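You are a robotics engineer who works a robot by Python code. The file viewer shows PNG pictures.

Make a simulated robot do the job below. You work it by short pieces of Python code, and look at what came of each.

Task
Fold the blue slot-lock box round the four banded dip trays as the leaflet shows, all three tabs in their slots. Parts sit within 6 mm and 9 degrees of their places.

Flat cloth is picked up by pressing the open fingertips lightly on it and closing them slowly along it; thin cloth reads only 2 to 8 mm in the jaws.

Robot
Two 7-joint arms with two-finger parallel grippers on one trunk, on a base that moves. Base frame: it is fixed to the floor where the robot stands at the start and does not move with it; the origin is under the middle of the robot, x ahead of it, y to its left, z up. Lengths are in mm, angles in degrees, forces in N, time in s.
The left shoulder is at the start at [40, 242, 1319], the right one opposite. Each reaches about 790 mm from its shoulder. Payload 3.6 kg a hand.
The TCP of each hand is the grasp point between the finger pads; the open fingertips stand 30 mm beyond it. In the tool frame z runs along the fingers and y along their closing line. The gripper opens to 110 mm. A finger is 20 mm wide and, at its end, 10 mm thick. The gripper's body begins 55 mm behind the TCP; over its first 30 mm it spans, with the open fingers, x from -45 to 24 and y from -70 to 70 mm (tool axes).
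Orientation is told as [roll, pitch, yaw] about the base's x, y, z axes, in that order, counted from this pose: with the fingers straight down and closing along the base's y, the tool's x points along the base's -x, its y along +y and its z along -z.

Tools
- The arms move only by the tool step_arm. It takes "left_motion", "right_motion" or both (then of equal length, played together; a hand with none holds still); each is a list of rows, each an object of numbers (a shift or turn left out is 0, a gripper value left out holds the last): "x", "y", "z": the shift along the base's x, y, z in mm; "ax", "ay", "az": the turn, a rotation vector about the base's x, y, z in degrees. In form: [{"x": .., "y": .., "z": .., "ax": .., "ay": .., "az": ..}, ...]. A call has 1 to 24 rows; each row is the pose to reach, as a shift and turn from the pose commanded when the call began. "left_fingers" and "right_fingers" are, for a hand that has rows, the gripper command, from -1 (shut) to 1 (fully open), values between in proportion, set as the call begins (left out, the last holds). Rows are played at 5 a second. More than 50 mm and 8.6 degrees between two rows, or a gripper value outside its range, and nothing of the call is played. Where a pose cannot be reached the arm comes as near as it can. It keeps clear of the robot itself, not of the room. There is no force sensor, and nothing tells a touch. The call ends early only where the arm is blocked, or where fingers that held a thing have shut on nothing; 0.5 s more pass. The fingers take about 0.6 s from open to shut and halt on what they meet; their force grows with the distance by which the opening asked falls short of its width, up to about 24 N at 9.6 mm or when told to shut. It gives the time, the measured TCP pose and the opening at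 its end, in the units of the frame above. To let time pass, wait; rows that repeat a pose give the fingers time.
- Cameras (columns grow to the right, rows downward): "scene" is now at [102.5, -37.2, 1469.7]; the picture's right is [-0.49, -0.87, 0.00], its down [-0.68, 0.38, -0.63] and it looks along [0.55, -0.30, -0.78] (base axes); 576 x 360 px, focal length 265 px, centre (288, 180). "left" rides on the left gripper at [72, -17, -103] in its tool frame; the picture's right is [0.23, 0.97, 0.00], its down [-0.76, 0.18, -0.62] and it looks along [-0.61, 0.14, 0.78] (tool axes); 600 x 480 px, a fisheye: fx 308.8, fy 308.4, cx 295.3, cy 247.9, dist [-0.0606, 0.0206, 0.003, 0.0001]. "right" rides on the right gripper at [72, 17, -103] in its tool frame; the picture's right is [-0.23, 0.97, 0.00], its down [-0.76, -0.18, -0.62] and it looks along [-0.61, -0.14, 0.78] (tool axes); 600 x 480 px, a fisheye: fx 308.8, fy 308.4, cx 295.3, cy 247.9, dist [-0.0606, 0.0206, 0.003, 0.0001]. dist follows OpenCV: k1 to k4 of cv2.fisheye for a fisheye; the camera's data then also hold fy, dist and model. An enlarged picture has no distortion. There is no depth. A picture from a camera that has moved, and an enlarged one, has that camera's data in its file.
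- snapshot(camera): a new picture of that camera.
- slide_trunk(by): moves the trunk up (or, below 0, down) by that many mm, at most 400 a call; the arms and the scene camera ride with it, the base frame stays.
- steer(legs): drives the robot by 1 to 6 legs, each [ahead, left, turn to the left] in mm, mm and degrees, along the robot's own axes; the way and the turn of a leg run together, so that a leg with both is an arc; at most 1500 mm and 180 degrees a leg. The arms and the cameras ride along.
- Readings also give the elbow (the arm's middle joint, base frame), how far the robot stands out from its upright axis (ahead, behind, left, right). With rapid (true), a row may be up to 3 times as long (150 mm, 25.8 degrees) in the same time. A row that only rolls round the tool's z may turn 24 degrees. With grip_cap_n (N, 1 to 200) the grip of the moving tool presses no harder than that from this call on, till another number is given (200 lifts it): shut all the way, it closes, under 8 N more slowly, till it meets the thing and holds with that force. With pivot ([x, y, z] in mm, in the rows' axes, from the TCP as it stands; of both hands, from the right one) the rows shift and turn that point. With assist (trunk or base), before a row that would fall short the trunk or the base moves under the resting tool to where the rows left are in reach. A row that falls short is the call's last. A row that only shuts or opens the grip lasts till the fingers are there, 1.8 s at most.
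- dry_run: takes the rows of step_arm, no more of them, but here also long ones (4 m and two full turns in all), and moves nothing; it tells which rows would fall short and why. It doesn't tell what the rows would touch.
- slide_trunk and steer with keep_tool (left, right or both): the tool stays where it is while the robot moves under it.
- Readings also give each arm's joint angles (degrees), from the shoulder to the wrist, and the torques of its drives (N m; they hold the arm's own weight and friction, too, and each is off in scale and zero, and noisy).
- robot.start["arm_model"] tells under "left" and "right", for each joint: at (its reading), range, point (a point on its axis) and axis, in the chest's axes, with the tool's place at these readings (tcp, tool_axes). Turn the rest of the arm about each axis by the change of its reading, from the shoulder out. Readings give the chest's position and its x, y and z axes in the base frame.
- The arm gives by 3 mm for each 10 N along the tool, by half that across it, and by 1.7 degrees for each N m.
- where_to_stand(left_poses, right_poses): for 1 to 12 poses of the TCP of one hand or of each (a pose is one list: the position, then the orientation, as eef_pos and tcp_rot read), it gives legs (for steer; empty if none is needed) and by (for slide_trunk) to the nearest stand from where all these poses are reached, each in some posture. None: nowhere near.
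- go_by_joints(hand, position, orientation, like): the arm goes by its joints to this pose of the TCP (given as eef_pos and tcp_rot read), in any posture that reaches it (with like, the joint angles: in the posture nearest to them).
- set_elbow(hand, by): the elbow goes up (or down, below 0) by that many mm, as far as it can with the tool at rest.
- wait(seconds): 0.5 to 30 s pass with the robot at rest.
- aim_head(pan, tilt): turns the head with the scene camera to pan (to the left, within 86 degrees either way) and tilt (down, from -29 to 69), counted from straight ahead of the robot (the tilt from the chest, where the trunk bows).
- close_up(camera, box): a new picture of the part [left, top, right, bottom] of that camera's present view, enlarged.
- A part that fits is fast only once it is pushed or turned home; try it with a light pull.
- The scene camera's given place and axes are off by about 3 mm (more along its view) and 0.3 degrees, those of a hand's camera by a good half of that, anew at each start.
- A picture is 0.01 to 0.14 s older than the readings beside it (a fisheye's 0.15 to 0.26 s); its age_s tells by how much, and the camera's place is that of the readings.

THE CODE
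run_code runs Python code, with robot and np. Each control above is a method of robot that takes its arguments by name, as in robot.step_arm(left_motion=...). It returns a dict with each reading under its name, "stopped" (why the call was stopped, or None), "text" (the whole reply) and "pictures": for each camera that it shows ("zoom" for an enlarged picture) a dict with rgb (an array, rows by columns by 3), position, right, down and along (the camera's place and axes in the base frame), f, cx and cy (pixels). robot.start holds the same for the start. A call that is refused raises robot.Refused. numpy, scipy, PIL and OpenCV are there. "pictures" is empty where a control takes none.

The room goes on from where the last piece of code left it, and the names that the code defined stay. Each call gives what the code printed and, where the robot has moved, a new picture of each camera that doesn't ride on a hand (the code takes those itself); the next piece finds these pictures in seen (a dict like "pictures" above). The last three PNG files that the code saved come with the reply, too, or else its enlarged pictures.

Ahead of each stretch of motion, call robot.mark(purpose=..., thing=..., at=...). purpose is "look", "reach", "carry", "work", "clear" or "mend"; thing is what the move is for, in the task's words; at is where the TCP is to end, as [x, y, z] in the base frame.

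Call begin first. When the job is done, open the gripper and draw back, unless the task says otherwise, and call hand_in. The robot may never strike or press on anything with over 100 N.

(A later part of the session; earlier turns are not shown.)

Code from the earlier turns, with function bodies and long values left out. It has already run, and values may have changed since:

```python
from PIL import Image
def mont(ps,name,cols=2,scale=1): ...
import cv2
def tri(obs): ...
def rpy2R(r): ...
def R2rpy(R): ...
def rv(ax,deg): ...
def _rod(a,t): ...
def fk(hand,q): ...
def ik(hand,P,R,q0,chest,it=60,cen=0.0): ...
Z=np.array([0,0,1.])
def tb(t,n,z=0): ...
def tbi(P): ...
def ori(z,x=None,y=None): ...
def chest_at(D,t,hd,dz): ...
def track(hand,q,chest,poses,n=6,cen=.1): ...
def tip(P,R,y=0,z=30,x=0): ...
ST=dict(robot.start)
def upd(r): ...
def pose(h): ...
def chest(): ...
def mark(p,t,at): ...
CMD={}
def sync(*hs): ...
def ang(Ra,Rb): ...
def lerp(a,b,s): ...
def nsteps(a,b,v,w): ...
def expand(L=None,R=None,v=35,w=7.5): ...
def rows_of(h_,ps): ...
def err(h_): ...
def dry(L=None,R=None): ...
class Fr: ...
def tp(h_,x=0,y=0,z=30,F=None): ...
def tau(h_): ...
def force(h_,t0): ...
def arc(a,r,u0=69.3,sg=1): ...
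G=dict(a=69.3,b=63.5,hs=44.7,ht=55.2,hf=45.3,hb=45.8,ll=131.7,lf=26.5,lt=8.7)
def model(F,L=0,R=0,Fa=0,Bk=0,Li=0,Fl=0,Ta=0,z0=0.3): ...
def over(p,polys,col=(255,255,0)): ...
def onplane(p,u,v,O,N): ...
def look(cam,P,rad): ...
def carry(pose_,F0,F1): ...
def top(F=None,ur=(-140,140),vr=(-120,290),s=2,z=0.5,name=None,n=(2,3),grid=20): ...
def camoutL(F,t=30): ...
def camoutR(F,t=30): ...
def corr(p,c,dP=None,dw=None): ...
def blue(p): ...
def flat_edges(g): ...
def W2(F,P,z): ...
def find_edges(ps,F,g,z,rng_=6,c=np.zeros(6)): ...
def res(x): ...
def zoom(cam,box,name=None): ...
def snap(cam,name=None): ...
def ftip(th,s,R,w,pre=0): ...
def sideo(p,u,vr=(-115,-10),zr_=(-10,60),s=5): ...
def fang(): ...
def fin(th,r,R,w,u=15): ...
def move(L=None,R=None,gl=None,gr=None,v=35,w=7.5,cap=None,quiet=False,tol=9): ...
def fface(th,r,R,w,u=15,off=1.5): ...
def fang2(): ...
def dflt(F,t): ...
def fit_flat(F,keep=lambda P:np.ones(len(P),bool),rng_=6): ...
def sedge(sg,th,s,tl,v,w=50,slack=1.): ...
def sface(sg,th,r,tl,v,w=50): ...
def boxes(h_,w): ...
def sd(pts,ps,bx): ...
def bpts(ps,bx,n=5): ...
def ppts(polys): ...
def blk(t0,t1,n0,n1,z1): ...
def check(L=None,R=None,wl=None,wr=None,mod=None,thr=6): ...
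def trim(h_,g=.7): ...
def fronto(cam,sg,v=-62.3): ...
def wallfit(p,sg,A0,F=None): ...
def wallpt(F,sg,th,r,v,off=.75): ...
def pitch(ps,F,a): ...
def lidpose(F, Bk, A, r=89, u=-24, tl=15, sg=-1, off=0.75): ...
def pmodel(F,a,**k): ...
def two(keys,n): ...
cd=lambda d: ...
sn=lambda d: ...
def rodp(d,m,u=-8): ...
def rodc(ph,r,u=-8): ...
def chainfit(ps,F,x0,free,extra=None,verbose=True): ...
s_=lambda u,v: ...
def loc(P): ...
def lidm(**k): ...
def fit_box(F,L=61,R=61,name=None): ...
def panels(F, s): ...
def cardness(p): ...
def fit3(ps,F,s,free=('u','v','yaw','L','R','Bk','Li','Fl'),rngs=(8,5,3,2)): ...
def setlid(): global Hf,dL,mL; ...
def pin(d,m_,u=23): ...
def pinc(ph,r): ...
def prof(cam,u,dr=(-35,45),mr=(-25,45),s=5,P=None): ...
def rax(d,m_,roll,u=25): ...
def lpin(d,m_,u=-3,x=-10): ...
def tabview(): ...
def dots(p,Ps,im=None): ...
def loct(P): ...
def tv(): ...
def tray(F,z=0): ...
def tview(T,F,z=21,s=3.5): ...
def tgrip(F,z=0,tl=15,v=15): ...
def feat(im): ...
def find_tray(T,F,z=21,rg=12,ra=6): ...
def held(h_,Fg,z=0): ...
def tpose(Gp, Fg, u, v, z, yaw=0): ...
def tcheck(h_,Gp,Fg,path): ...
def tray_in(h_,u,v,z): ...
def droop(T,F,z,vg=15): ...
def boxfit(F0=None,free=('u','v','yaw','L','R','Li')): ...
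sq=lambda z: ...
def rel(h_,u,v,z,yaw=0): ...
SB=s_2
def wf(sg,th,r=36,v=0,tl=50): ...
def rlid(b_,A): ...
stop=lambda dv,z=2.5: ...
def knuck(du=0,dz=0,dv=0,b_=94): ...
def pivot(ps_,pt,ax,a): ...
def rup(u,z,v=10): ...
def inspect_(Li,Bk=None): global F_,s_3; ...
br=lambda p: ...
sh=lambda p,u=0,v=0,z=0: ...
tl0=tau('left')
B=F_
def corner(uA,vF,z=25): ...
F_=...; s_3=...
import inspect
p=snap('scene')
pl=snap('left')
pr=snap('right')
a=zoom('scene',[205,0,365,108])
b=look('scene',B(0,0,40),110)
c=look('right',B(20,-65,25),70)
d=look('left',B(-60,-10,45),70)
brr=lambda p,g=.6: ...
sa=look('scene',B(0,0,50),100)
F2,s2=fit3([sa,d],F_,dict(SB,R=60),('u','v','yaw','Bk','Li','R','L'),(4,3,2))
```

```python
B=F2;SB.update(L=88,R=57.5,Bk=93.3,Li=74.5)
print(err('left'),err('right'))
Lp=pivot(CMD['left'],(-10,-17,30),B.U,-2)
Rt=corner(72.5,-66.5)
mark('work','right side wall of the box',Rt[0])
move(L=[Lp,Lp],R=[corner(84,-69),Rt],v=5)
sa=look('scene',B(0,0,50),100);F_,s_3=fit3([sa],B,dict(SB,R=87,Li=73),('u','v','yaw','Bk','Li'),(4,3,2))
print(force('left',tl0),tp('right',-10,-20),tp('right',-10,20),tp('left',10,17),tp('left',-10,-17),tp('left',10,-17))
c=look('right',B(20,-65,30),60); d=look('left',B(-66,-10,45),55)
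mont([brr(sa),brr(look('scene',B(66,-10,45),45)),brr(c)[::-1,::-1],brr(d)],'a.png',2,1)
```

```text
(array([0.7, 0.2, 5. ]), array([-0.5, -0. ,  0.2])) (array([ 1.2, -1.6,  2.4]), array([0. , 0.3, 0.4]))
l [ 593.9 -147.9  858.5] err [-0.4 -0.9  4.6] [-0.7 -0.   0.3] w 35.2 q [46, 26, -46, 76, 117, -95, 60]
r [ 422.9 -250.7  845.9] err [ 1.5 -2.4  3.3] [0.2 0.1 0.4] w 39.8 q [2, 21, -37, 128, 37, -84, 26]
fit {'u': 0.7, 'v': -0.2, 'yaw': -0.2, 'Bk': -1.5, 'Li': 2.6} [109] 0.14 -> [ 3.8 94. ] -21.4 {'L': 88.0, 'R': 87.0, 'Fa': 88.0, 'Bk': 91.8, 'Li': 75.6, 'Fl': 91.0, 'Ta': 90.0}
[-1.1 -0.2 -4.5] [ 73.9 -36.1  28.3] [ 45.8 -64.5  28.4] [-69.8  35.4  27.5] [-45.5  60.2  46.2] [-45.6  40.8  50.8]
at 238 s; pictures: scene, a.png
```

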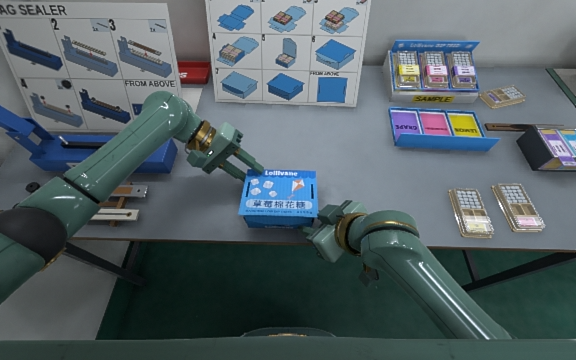

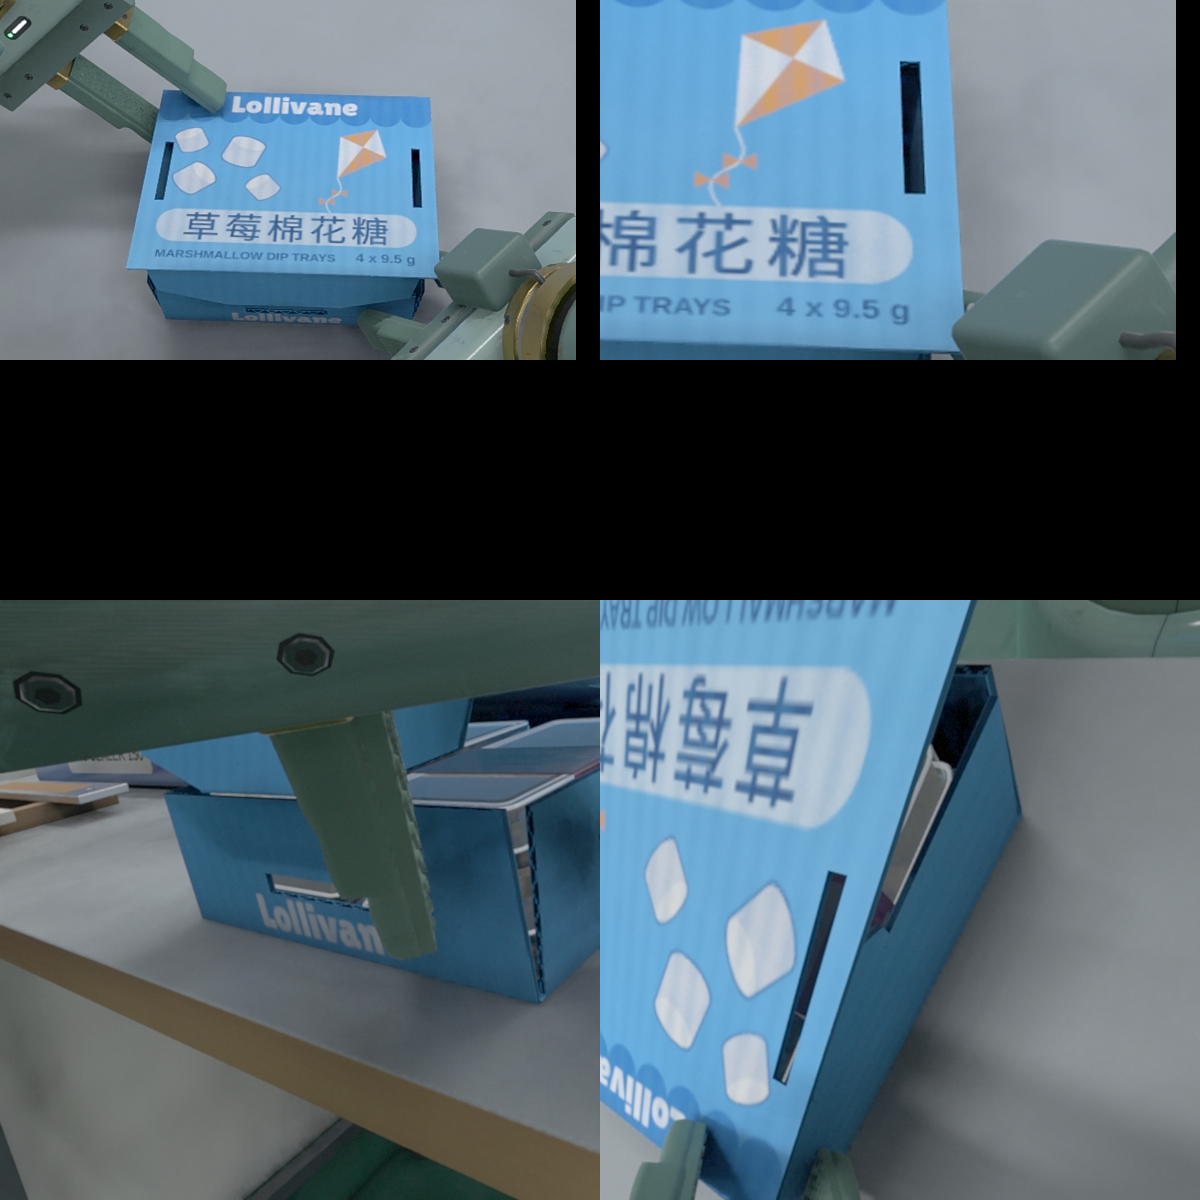

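```python
c1=look('right',B(-15,-66,46),22); c2=look('right',B(69,-63,28),24); d1=look('left',B(-69,-63,42),22); s1=look('scene',B(0,-64,35),50);s2_=look('scene',B(66,-64,38),20);s3=look('scene',B(-66,-64,38),20)
mont([brr(c1,.5)[::-1,::-1],brr(c2,.5)[::-1,::-1],brr(d1,.5),brr(s3,.5),brr(s1,.5),brr(s2_,.5)],'a.png',3,.9)
print(B.inv(c1['position']),B.inv(d1['position']),B.inv(s1['position']))
```

```text
[ 149.95327037 -164.64330611   80.74852838] [-140.62262526    4.6065782   156.51150082] [  26.53648966 -284.61598824  552.48057797]
at 238 s; pictures: a.png
```

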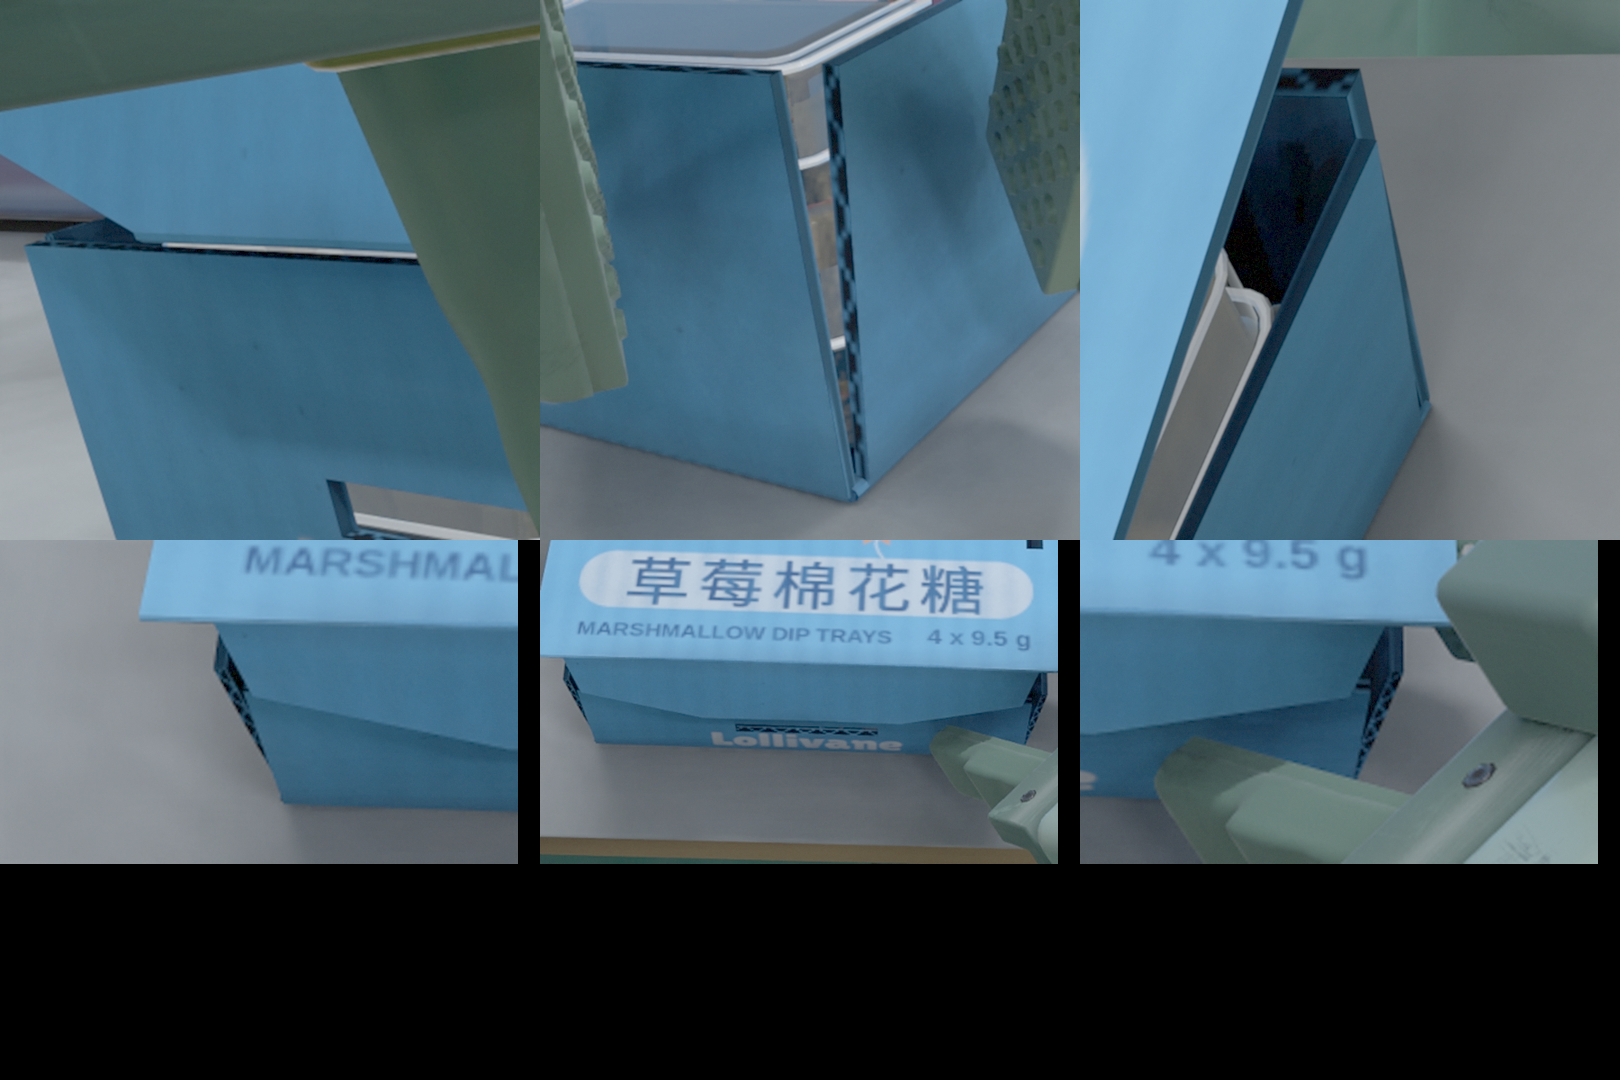

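```python
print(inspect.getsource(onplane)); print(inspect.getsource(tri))
rot=lambda x,y,ox=0,oy=0,s=.9:(599-(x-ox)/s,599-(y-oy)/s)
for nm,q in (('ft',rot(772,72,540)),('fb',rot(851,501,540))):
    print(nm,B.inv(onplane(c2,q,B(69.3,0,0),B.U)).round(1))
for nm,q in (('st',rot(836,67,540)),('sb',rot(868,484,540))):
    print(nm,B.inv(onplane(c2,q,B(0,-62.5,0),B.V)).round(1))
```

```text
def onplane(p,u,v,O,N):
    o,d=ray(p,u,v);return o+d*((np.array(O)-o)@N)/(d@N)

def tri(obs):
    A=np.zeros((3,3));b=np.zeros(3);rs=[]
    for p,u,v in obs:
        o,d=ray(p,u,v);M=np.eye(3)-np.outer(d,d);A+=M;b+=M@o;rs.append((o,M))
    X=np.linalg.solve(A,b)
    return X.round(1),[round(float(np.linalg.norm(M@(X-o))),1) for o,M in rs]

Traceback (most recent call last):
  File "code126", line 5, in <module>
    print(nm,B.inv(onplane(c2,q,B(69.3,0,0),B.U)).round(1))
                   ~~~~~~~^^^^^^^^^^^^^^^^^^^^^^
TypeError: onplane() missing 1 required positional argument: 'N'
at 238 s; pictures: none, as the robot has not moved
```

```python
for nm,q in (('ft',rot(772,72,540)),('fb',rot(851,501,540))):
    print(nm,B.inv(onplane(c2,*q,B(69.3,0,0),B.U)).round(1))
for nm,q in (('st',rot(836,67,540)),('sb',rot(868,484,540))):
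    print(nm,B.inv(onplane(c2,*q,B(0,-62.5,0),B.V)).round(1))
print('ftl',B.inv(tri([(c1,*rot(26,245)),(d1,(1360-1080)/.9,69/.9)])[0]))
print('ftr',B.inv(tri([(c2,*rot(772,72,540)),(s2_,(1371-1080)/.9,(692-540)/.9)])[0]))
print('str',B.inv(tri([(c2,*rot(836,67,540)),(s2_,(1403-1080)/.9,(675-540)/.9)])[0]))
print('stl',B.inv(tri([(d1,(1375-1080)/.9,139/.9),(s3,214/.9,(668-540)/.9)])[0]))
print('fbl',B.inv(tri([(d1,(1431-1080)/.9,404/.9),(s3,282/.9,(802-540)/.9)])[0]))
print('flap bl',B.inv(tri([(c1,*rot(135,238)),(s1,(703-540)/.9,(717-540)/.9)])[0]))
```

```text
ft [ 69.3 -64.4  46.1]
fb [ 69.3 -62.7   1.8]
st [ 75.  -62.5  46.2]
sb [ 71.5 -62.5   4.1]
ftl [-70.07158063 -63.22471997  45.3       ]
ftr [ 69.78086079 -65.27767608  46.3       ]
str [ 74.54449347 -62.35230369  46.        ]
stl [-73.49923675 -60.4804216   43.7       ]
fbl [-69.26901342 -62.80533248  -1.3       ]
flap bl [-28.659682   -72.87172217  49.3       ]
at 238 s; pictures: none, as the robot has not moved
```

```python
d2=look('left',B(-69,50,30),28); s4=look('scene',B(-66,45,40),28); d3=look('left',B(-69,0,55),28); s5=look('scene',B(-69,0,55),25);s6=look('scene',B(69,0,55),25)
mont([brr(d2,.5),brr(d3,.5),brr(look('right',B(70,0,40),45),.5)[::-1,::-1],brr(s4,.5),brr(s5,.5),brr(s6,.5)],'a.png',3,.9)
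print({k:v for k,v in ST.items() if 'grip' in k})
print(B.inv(CMD['left'][0]),[ (np.array([B.U,B.V,Z])@CMD['left'][1]).round(3)])
```

```text
{'left_gripper_width': 35.2, 'right_gripper_width': 39.8}
[-79.74417089  52.95811482  52.854594  ] [array([[-0.009, -0.718,  0.696],
       [-0.971, -0.159, -0.178],
       [ 0.239, -0.677, -0.696]])]
at 238 s; pictures: a.png
```

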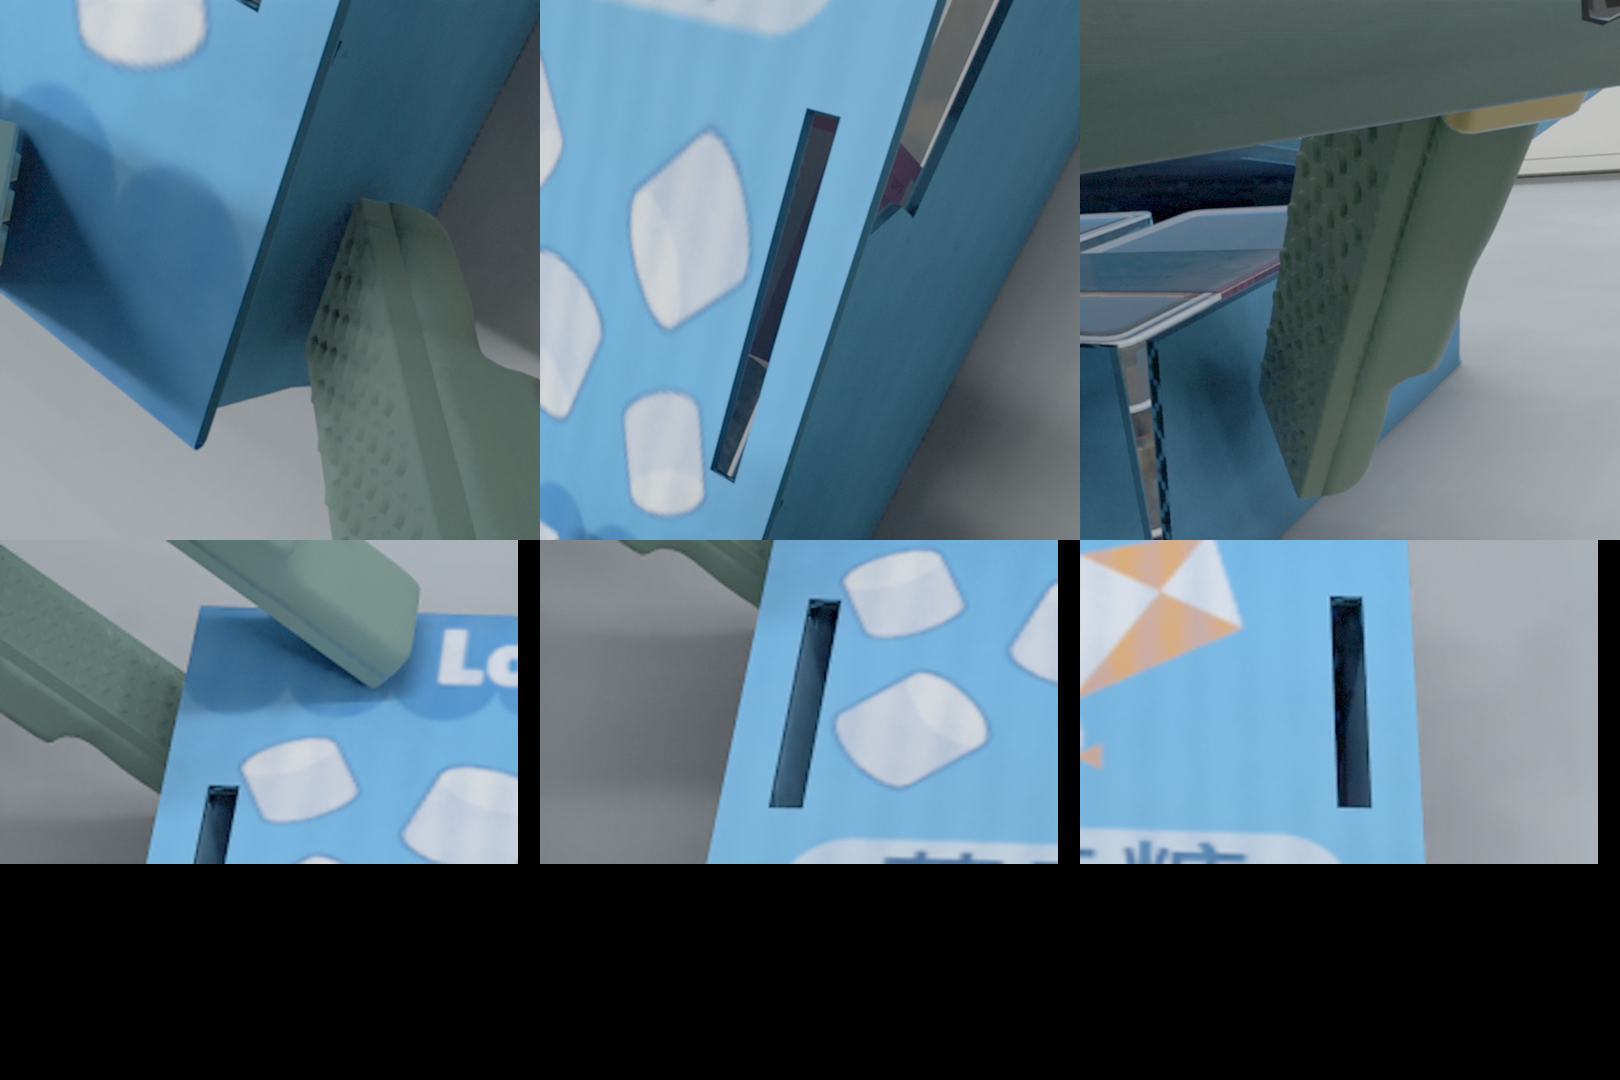

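```python
def views(name='a.png'):
    global c1,c2,d1,d3,s1,s2_,s3,s5,s6
    c1=look('right',B(-15,-66,46),22); c2=look('right',B(69,-63,28),24); d1=look('left',B(-69,-63,42),22);d3=look('left',B(-69,0,55),28)
    s1=look('scene',B(0,-64,35),50);s2_=look('scene',B(66,-64,38),20);s3=look('scene',B(-66,-64,38),20);s5=look('scene',B(-69,0,55),25);s6=look('scene',B(69,0,55),25)
    top=np.hstack([brr(d3,.5),brr(d1,.5),brr(c1,.5)[::-1,::-1],brr(c2,.5)[::-1,::-1]]) if len({p['rgb'].shape[0] for p in (c1,c2,d1,d3)})==1 else np.hstack([cv2.resize(x,(600,600)) for x in (brr(d3,.5),brr(d1,.5),brr(c1,.5)[::-1,::-1],brr(c2,.5)[::-1,::-1])])
    bot=np.hstack([cv2.resize(brr(x,.5),(600,375)) for x in (s5,s6,s1,s2_)])
    top=cv2.resize(top,(2400,600))
    Image.fromarray(np.vstack([top,bot]).astype(np.uint8)).resize((1800,731),Image.LANCZOS).save(name)
    print('F',force('left',tl0),'w',ST['left_gripper_width'],'RA',tp('right',-10,-20),'RB',tp('right',-10,20),'Llow',tp('left',10,15.5),'Lup',tp('left',-10,-15.5),tp('left',10,-15.5))
Lp=(CMD['left'][0]+CMD['left'][1]@np.array([0,-1.5,0]),CMD['left'][1])
Rt=corner(70.5,-64)
mark('work','side walls and front wall of the box',Rt[0])
move(L=Lp,R=Rt,gl=31,v=1.2)
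views()
```

```text
l [ 595.  -148.   858.7] err [0.9 0.1 3.8] [-0.4 -0.4  0.2] w 33.7 q [46, 26, -46, 76, 117, -95, 60]
r [ 424.4 -249.9  844.8] err [-0.  -2.5  2.2] [-0.1  0.3  0.3] w 39.7 q [2, 20, -37, 127, 37, -84, 26]
F [-0.  -1.4 -3.3] w 33.7 RA [ 72.8 -35.   27.1] RB [ 44.6 -63.3  27.1] Llow [-69.2  36.8  28.6] Lup [-46.9  61.   45.1] [-47.1  41.6  49.7]
at 239 s; pictures: scene, a.png
```

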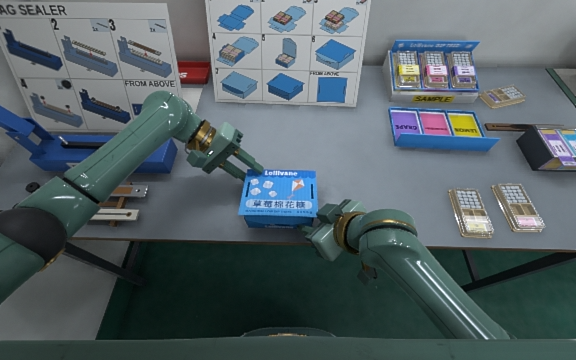

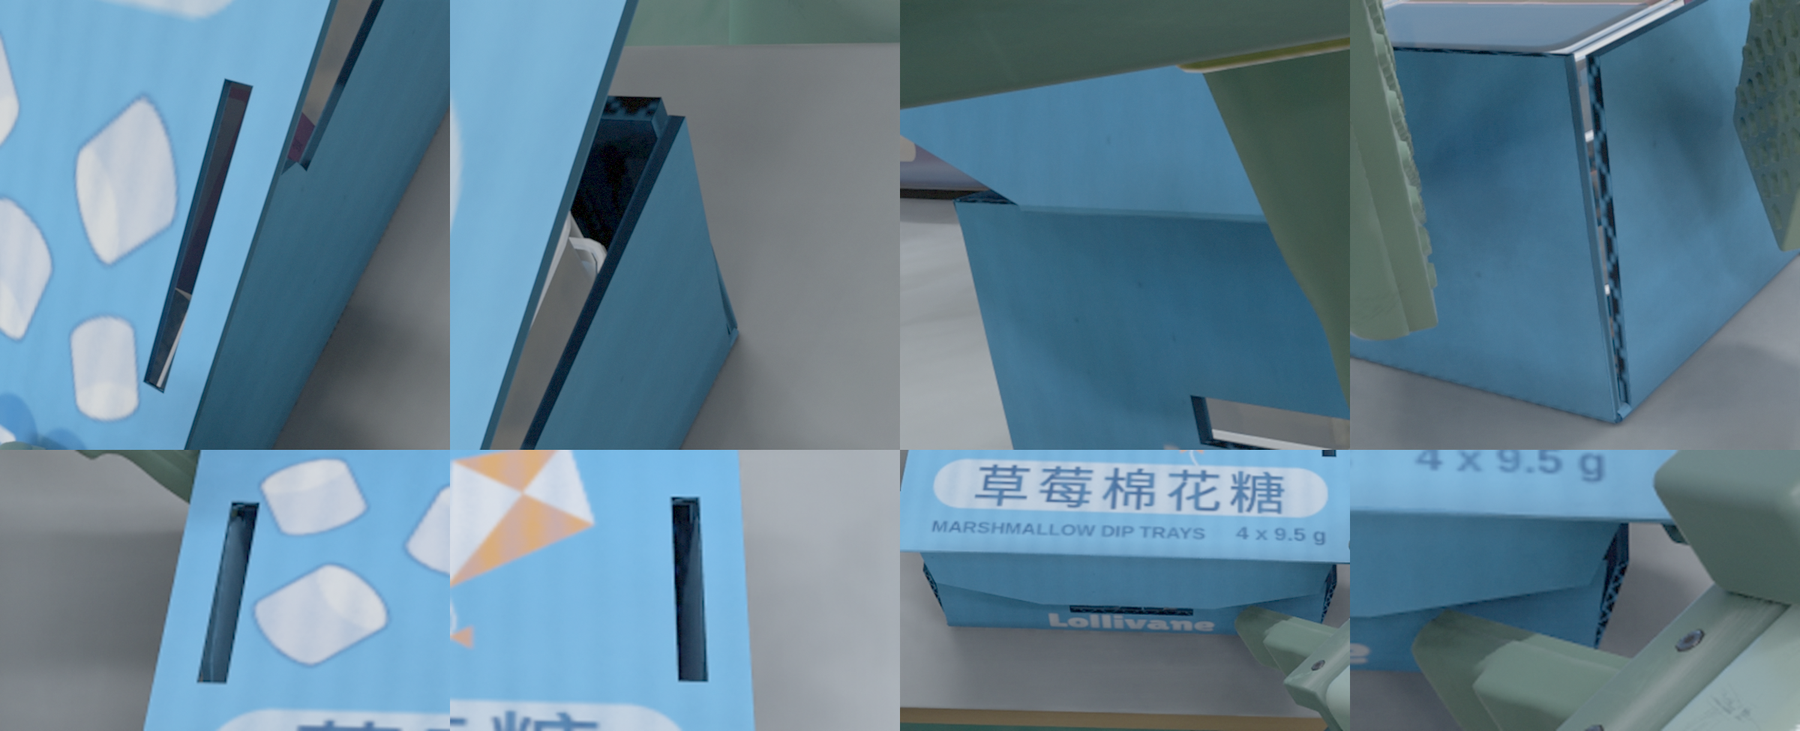

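```python
def px(k,x,y):
    s=.75;col={'d3':0,'d1':1,'c1':2,'c2':3,'s5':0,'s6':1,'s1':2,'s2_':3}[k];p=globals()[k];H,W=p['rgb'].shape[:2]
    x=x/s-600*col;y=y/s
    if k[0]=='s': return p,x*W/600,(y-600)*H/375
    x*=W/600;y*=H/600
    return (p,W-1-x,H-1-y) if k[0]=='c' else (p,x,y)
T=lambda *o:B.inv(tri([px(*a) for a in o])[0]).round(1)
print([ (k,globals()[k]['rgb'].shape) for k in ('d3','d1','c1','c2','s1')])
print('ft',B.inv(onplane(*px('c2',1565,55),B(69.3,0,0),B.U)).round(1),'fb',B.inv(onplane(*px('c2',1615,423),B(69.3,0,0),B.U)).round(1))
print('st',B.inv(onplane(*px('c2',1598,57),B(0,-62.5,0),B.V)).round(1),'sb',B.inv(onplane(*px('c2',1631,405),B(0,-62.5,0),B.V)).round(1))
print('ftl',T(('c1',956,202),('d1',661,97)),'flap',T(('c1',1019,207),('s1',1042,603)))
print('stl',B.inv(onplane(*px('d1',685,116),B(0,0,44),Z)).round(1),'fbl',B.inv(onplane(*px('d1',739,334),B(0,0,-1),Z)).round(1))
sa=look('scene',B(0,0,50),100);F_,s_3=fit3([sa,look('left',B(-60,-10,45),70)],B,dict(SB,R=87,L=87,Fa=90,Li=75),('u','v','yaw','Bk','Li'),(4,3,2))
mont([brr(look('right',B(-20,-66,46),12),.5)[::-1,::-1],brr(look('left',B(-69,55,30),24),.5),brr(look('left',B(-69,10,55),14),.4)],'a.png',3,.9)
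```

```text
[('d3', (600, 600, 3)), ('d1', (600, 600, 3)), ('c1', (600, 600, 3)), ('c2', (600, 600, 3)), ('s1', (360, 576, 3))]
ft [ 69.3 -60.5  45.4] fb [ 69.3 -61.9   0.8]
st [ 75.2 -62.5  46. ] sb [ 72.5 -62.5   4.3]
ftl [-68.8 -60.6  45. ] flap [-28.6 -72.5  48.4]
stl [-72.2 -60.9  44. ] fbl [-69.1 -63.1  -1. ]
fit {'u': 0.7, 'v': 0.4, 'yaw': -0.1, 'Bk': -0.7, 'Li': -0.3} [102, 38] 0.3 -> [ 3.8 94.6] -21.3 {'L': 87.0, 'R': 87.0, 'Fa': 90.0, 'Bk': 92.6, 'Li': 74.7, 'Fl': 91.0, 'Ta': 90.0}
at 239 s; pictures: a.png
```

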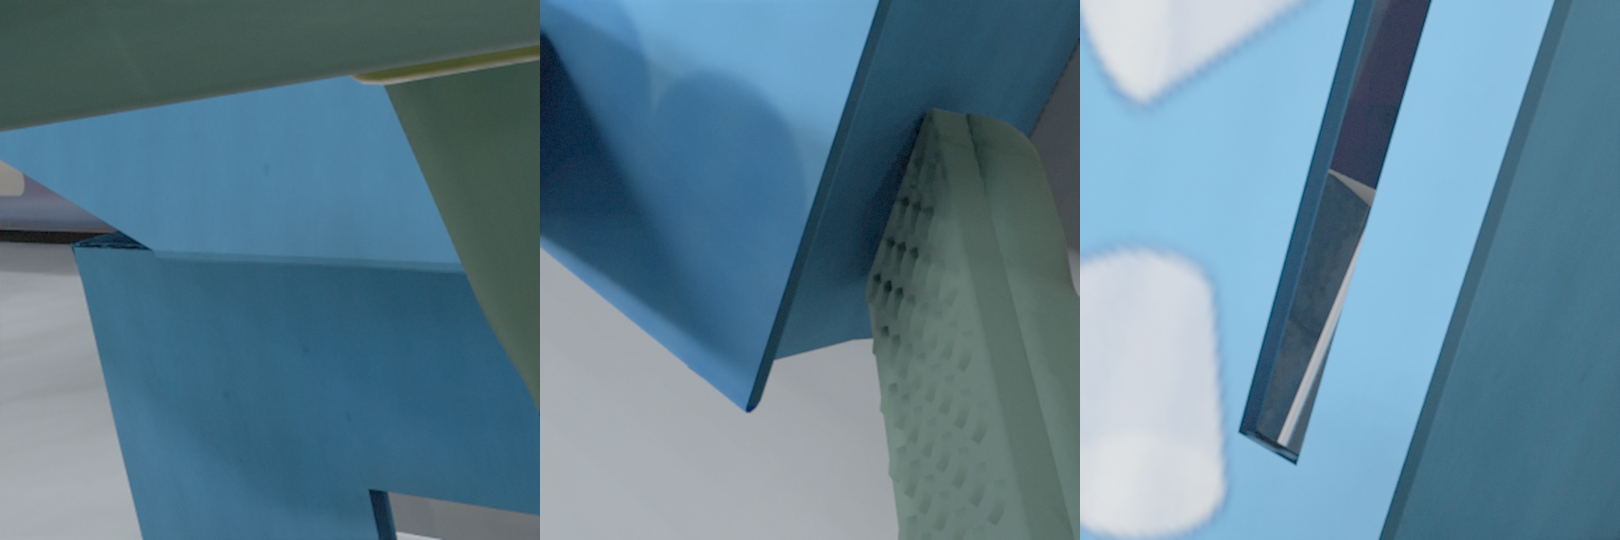

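```python
Lp=pivot(CMD['left'],(-10,-16.5,30),B.U,3.5)
mark('work','lid of the box',Lp[0])
move(L=Lp,v=2,w=1.5)
views()
```

```text
l [ 594.5 -146.6  858.9] err [1.1 1.2 4.5] [-0.3  0.   0.5] w 33.3 q [44, 27, -45, 80, 114, -93, 58]
F [ 1.  -0.9 -5.3] w 33.3 RA [ 72.4 -34.9  27.1] RB [ 44.2 -63.2  27.1] Llow [-70.3  37.4  27.9] Lup [-48.1  60.9  45.8] [-48.1  41.2  49.3]
at 240 s; pictures: scene, a.png
```

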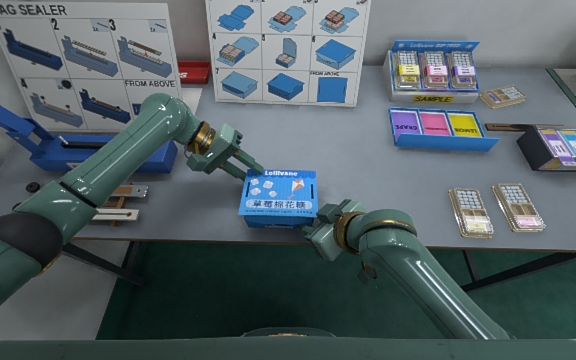

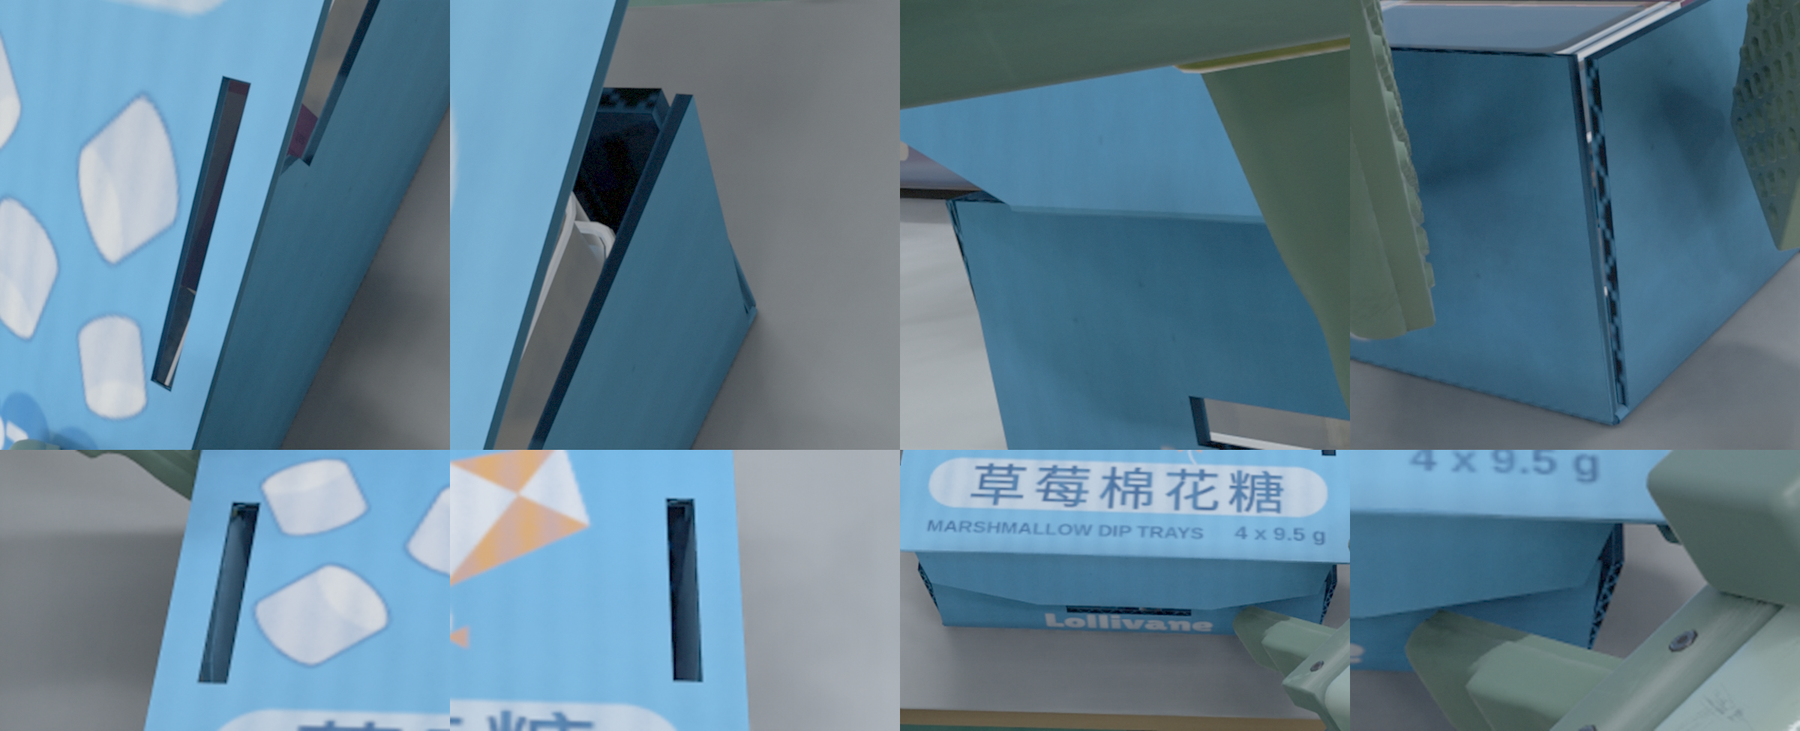

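```python
e1=look('right',B(25,-68,47),20);e2=look('right',B(60,-62,55),25);e3=look('left',B(-71,-15,50),14);e4=look('scene',B(-69,10,56),14);e5=look('scene',B(69,10,56),14);e6=look('right',B(69,-63,6),9)
mont([brr(e1,.5)[::-1,::-1],brr(e2,.5)[::-1,::-1],brr(e6,.45)[::-1,::-1],brr(e3,.45),brr(e4,.4),brr(e5,.4)],'a.png',3,.9)
```

```text
at 240 s; pictures: a.png
```

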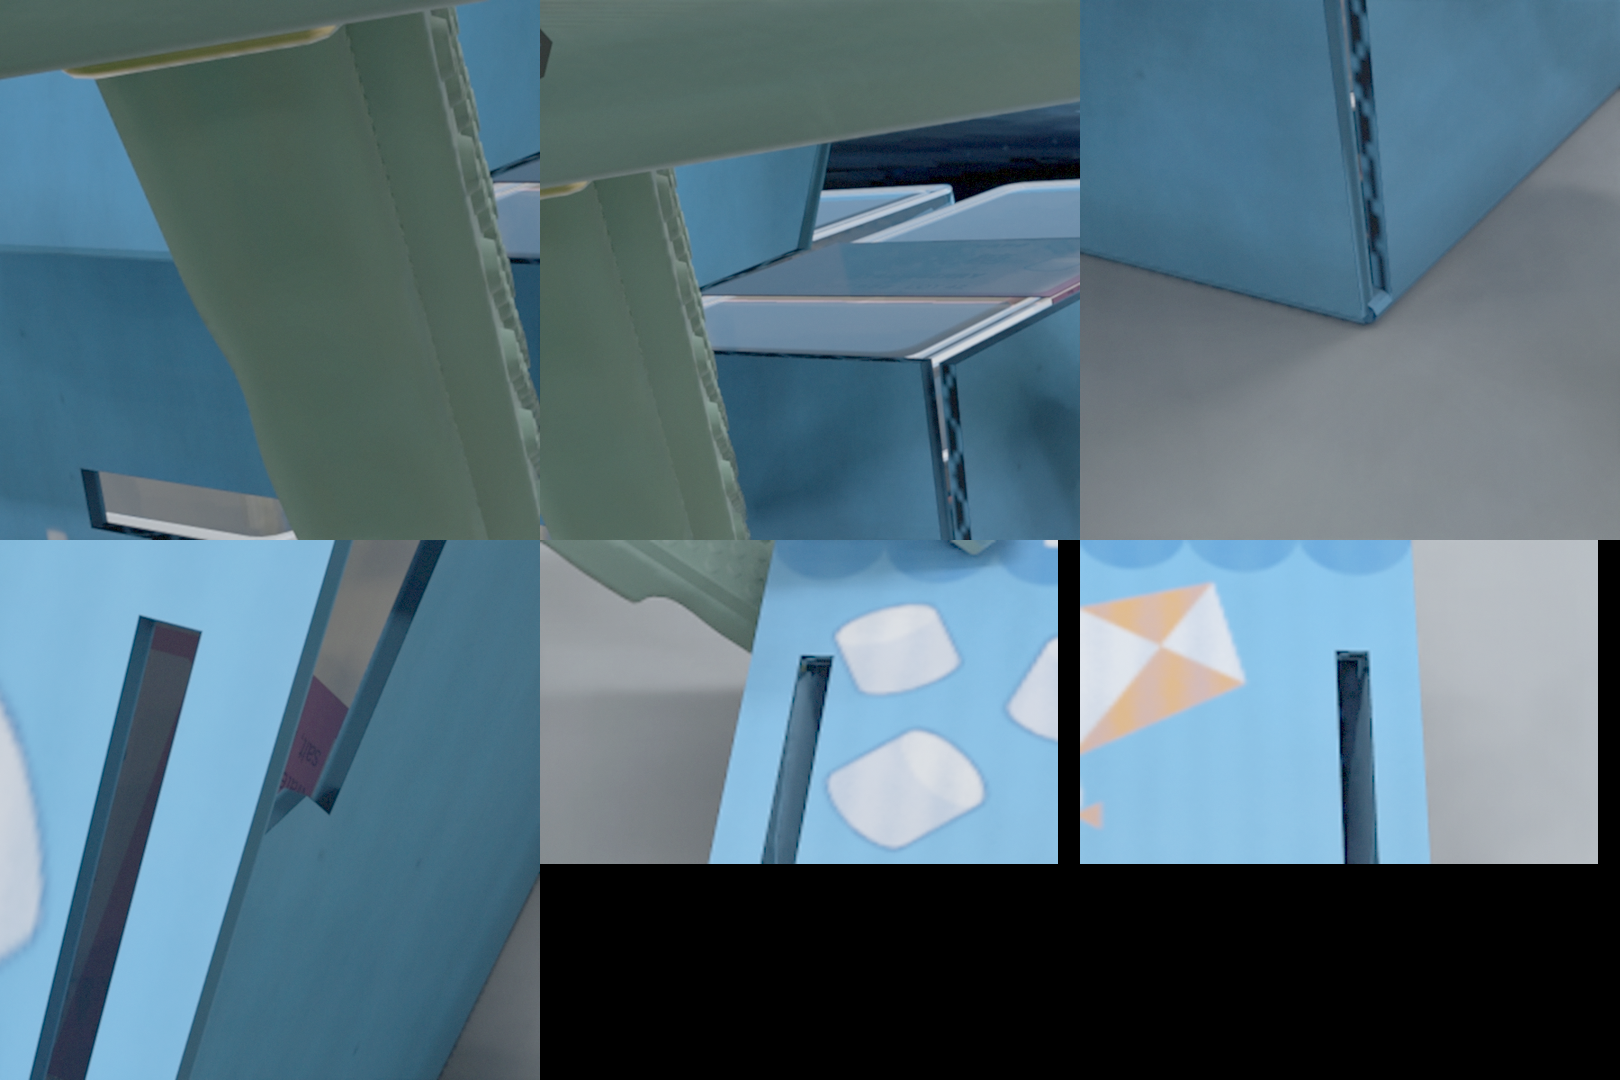

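```python
tr0=tau('right')
Lp=pivot(CMD['left'],(10,16.5,30),Z,7)
Lp=pivot(Lp,(10,-16.5,30),Lp[1][:,1],-2)
print(dry(Lp,None) if True else '')
mark('work','back wall and lid of the box',Lp[0])
move(L=Lp,R=rel('right',-1,0,0),v=2,w=2)
views()
```

```text
every row is in reach
l [ 592.9 -145.6  860.2] err [ 0.8 -0.4  5.4] [-0.4  0.1  0.1] w 33.0 q [40, 30, -43, 87, 107, -85, 64]
r [ 426.  -248.7  845.5] err [ 1.2 -2.3  2.9] [-0.   0.2  0.3] w 40.2 q [2, 20, -37, 127, 37, -84, 26]
F [ 1.6  1.  -4.2] w 33.0 RA [ 71.1 -33.9  27.8] RB [ 42.9 -62.2  27.9] Llow [-68.7  37.8  28.9] Lup [-49.9  63.7  47.2] [-47.2  44.1  50.3]
at 241 s; pictures: scene, a.png
```

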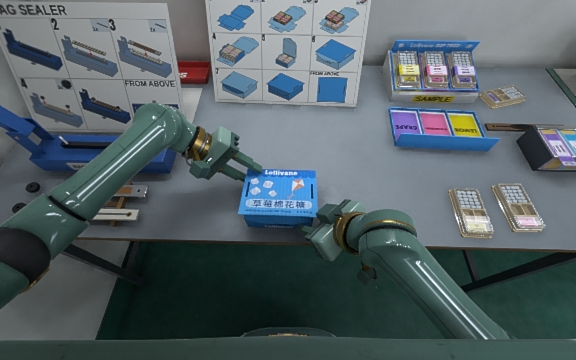

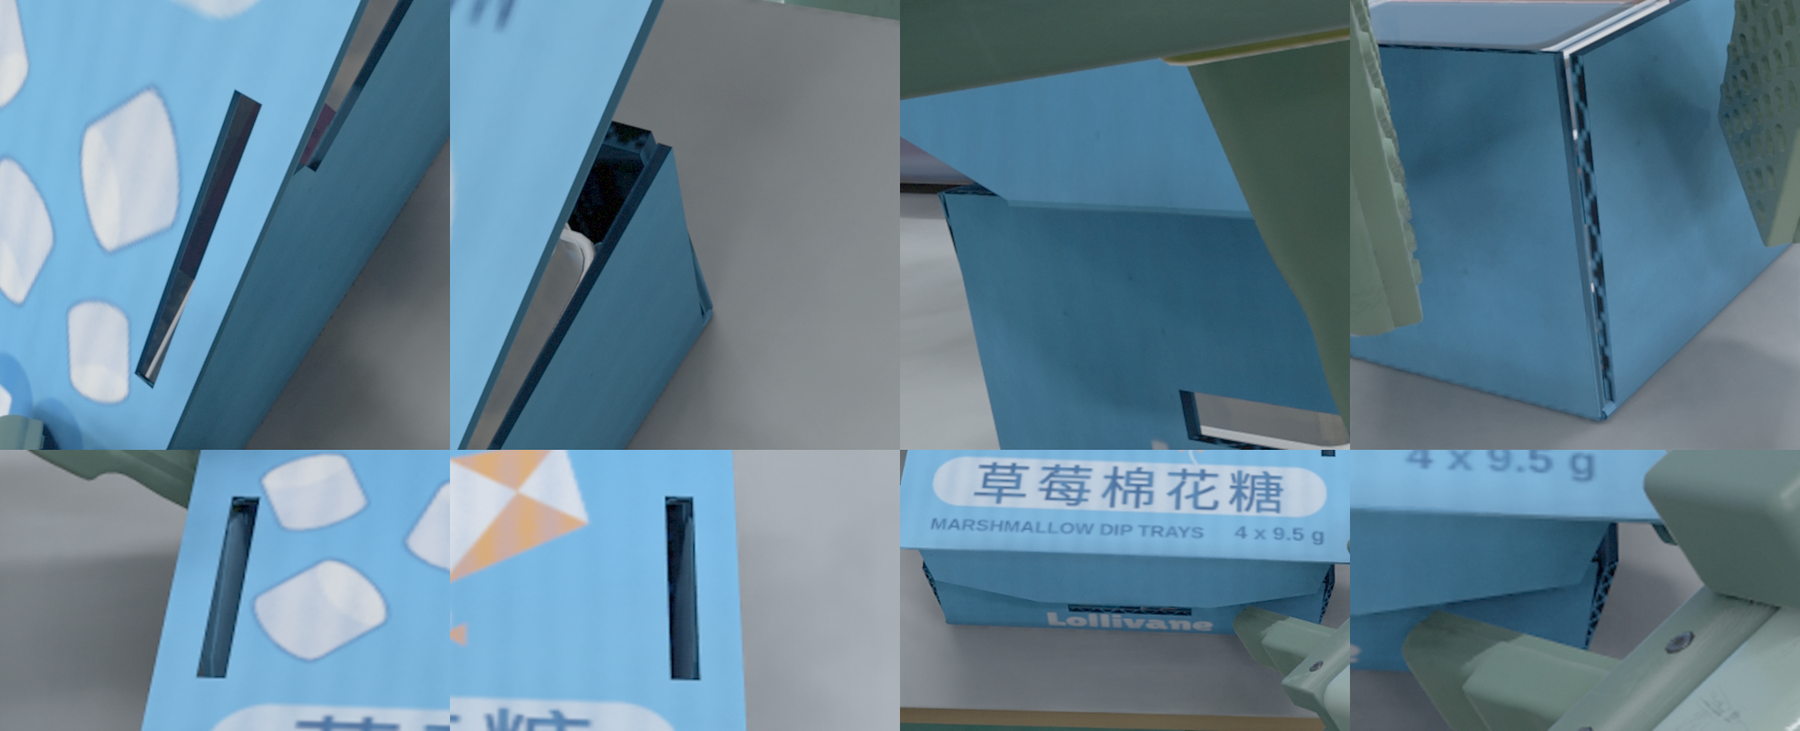

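```python
print('ft',B.inv(onplane(*px('c2',1553,53),B(69.3,0,0),B.U)).round(1),'fb',B.inv(onplane(*px('c2',1601,420),B(69.3,0,0),B.U)).round(1))
print('st',B.inv(onplane(*px('c2',1582,53),B(0,-62,0),B.V)).round(1),'sb',B.inv(onplane(*px('c2',1617,402),B(0,-62,0),B.V)).round(1))
print('ftl',T(('c1',945,196),('d1',651,131)),'flap',T(('c1',1008,204),('s1',1042,601)))
print('stl',B.inv(onplane(*px('d1',672,147),B(0,0,44),Z)).round(1),'fbl',B.inv(onplane(*px('d1',713,314),B(0,0,-1),Z)).round(1))
sa=look('scene',B(0,0,50),100);dl=look('left',B(-60,0,45),75);F_,s_3=fit3([sa,dl],B,dict(SB,R=87,L=87,Fa=92,Li=75),('u','v','yaw','Bk','Li'),(4,3,2))
print(force('right',tr0))
e1=look('left',B(-72,60,35),22)
mont([brr(e1,.5),over(br(dl),model(F_,**s_3)),over(br(e1),model(F_,**s_3)),brr(sa),brr(look('scene',B(-66,45,40),28),.5)],'a.png',3,.9)
```

```text
ft [ 69.3 -62.4  46.7] fb [ 69.3 -63.9   2.5]
st [ 72.9 -62.   46.7] sb [ 70.5 -62.    4. ]
ftl [-69.6 -60.3  45.7] flap [-28.9 -72.8  49.3]
stl [-72.3 -60.5  44. ] fbl [-69.3 -62.8  -1. ]
fit {'u': 0.4, 'v': 0.7, 'yaw': -0.5, 'Bk': 1.0, 'Li': -0.3} [95, 64] 0.39 -> [ 3.5 94.9] -21.8 {'L': 87.0, 'R': 87.0, 'Fa': 92.0, 'Bk': 94.3, 'Li': 74.7, 'Fl': 91.0, 'Ta': 90.0}
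[ 0.1 -0.  -0.8]
at 241 s; pictures: a.png
```

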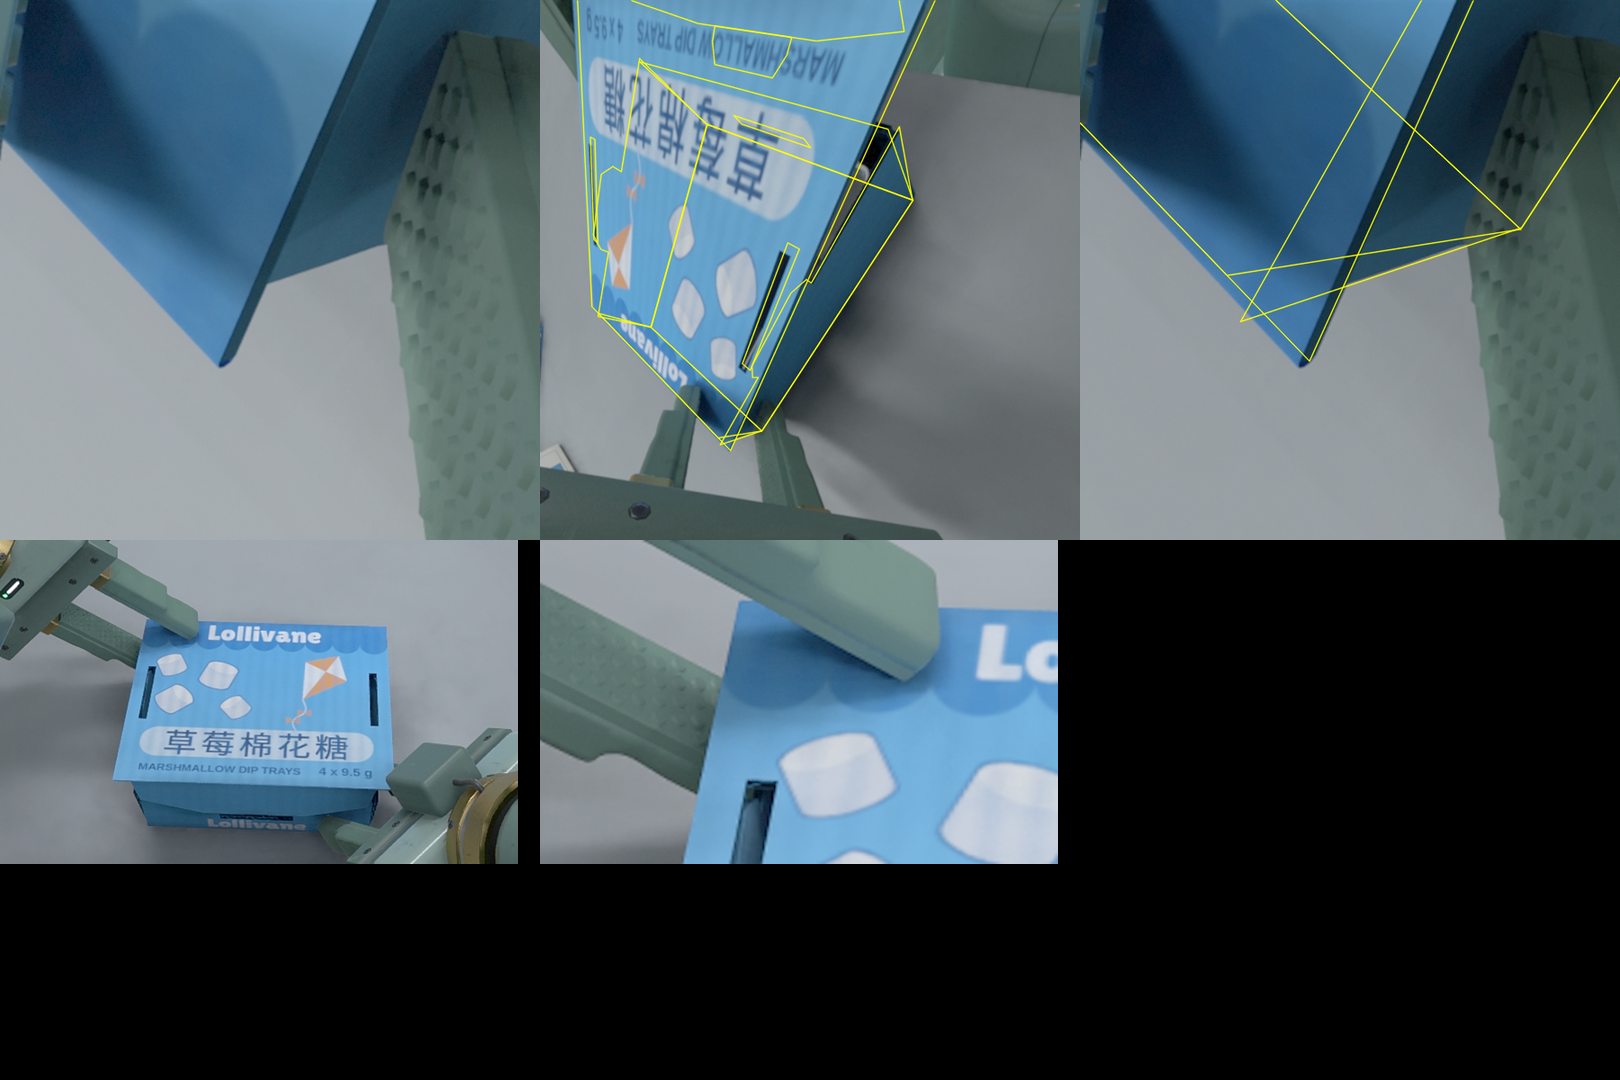

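```python
L1=sh(pivot(CMD['left'],(10,-16,30),B.V,5.5),u=.7)
L2=sh(L1,v=4.5)
R1=rel('right',.7,0,0);R2=rel('right',.7,.6,0)
mark('work','back wall and lid of the box',L2[0])
move(L=[L1,L2],R=[R1,R2],v=1.6,w=2.5)
views()
sa=look('scene',B(0,0,50),100);dl=look('left',B(-60,0,45),75);F_,s_3=fit3([sa,dl],B,dict(SB,R=87,L=87,Fa=92,Li=77,Bk=91),('u','v','yaw','Bk','Li'),(4,3,2))
```

```text
l [ 595.2 -146.8  861.3] err [-0.5  1.6  3.3] [-0.3  0.1  0. ] w 31.6 q [43, 30, -46, 88, 104, -87, 70]
r [ 425.1 -247.8  844.1] err [-0.  -0.5  1.5] [0.1 0.2 0.3] w 40.1 q [2, 20, -37, 127, 37, -84, 26]
F [ 2.   1.3 -5.3] w 31.6 RA [ 70.5 -35.1  26.4] RB [ 42.3 -63.5  26.5] Llow [-71.4  40.3  28.9] Lup [-50.9  66.3  45.4] [-47.9  46.7  48.2]
fit {'u': -0.3, 'v': 0.7, 'yaw': -1.2, 'Bk': -1.0, 'Li': 2.1} [107, 69] 0.48 -> [ 2.8 94.9] -22.4 {'L': 87.0, 'R': 87.0, 'Fa': 92.0, 'Bk': 90.0, 'Li': 79.1, 'Fl': 91.0, 'Ta': 90.0}
at 243 s; pictures: scene, a.png
```

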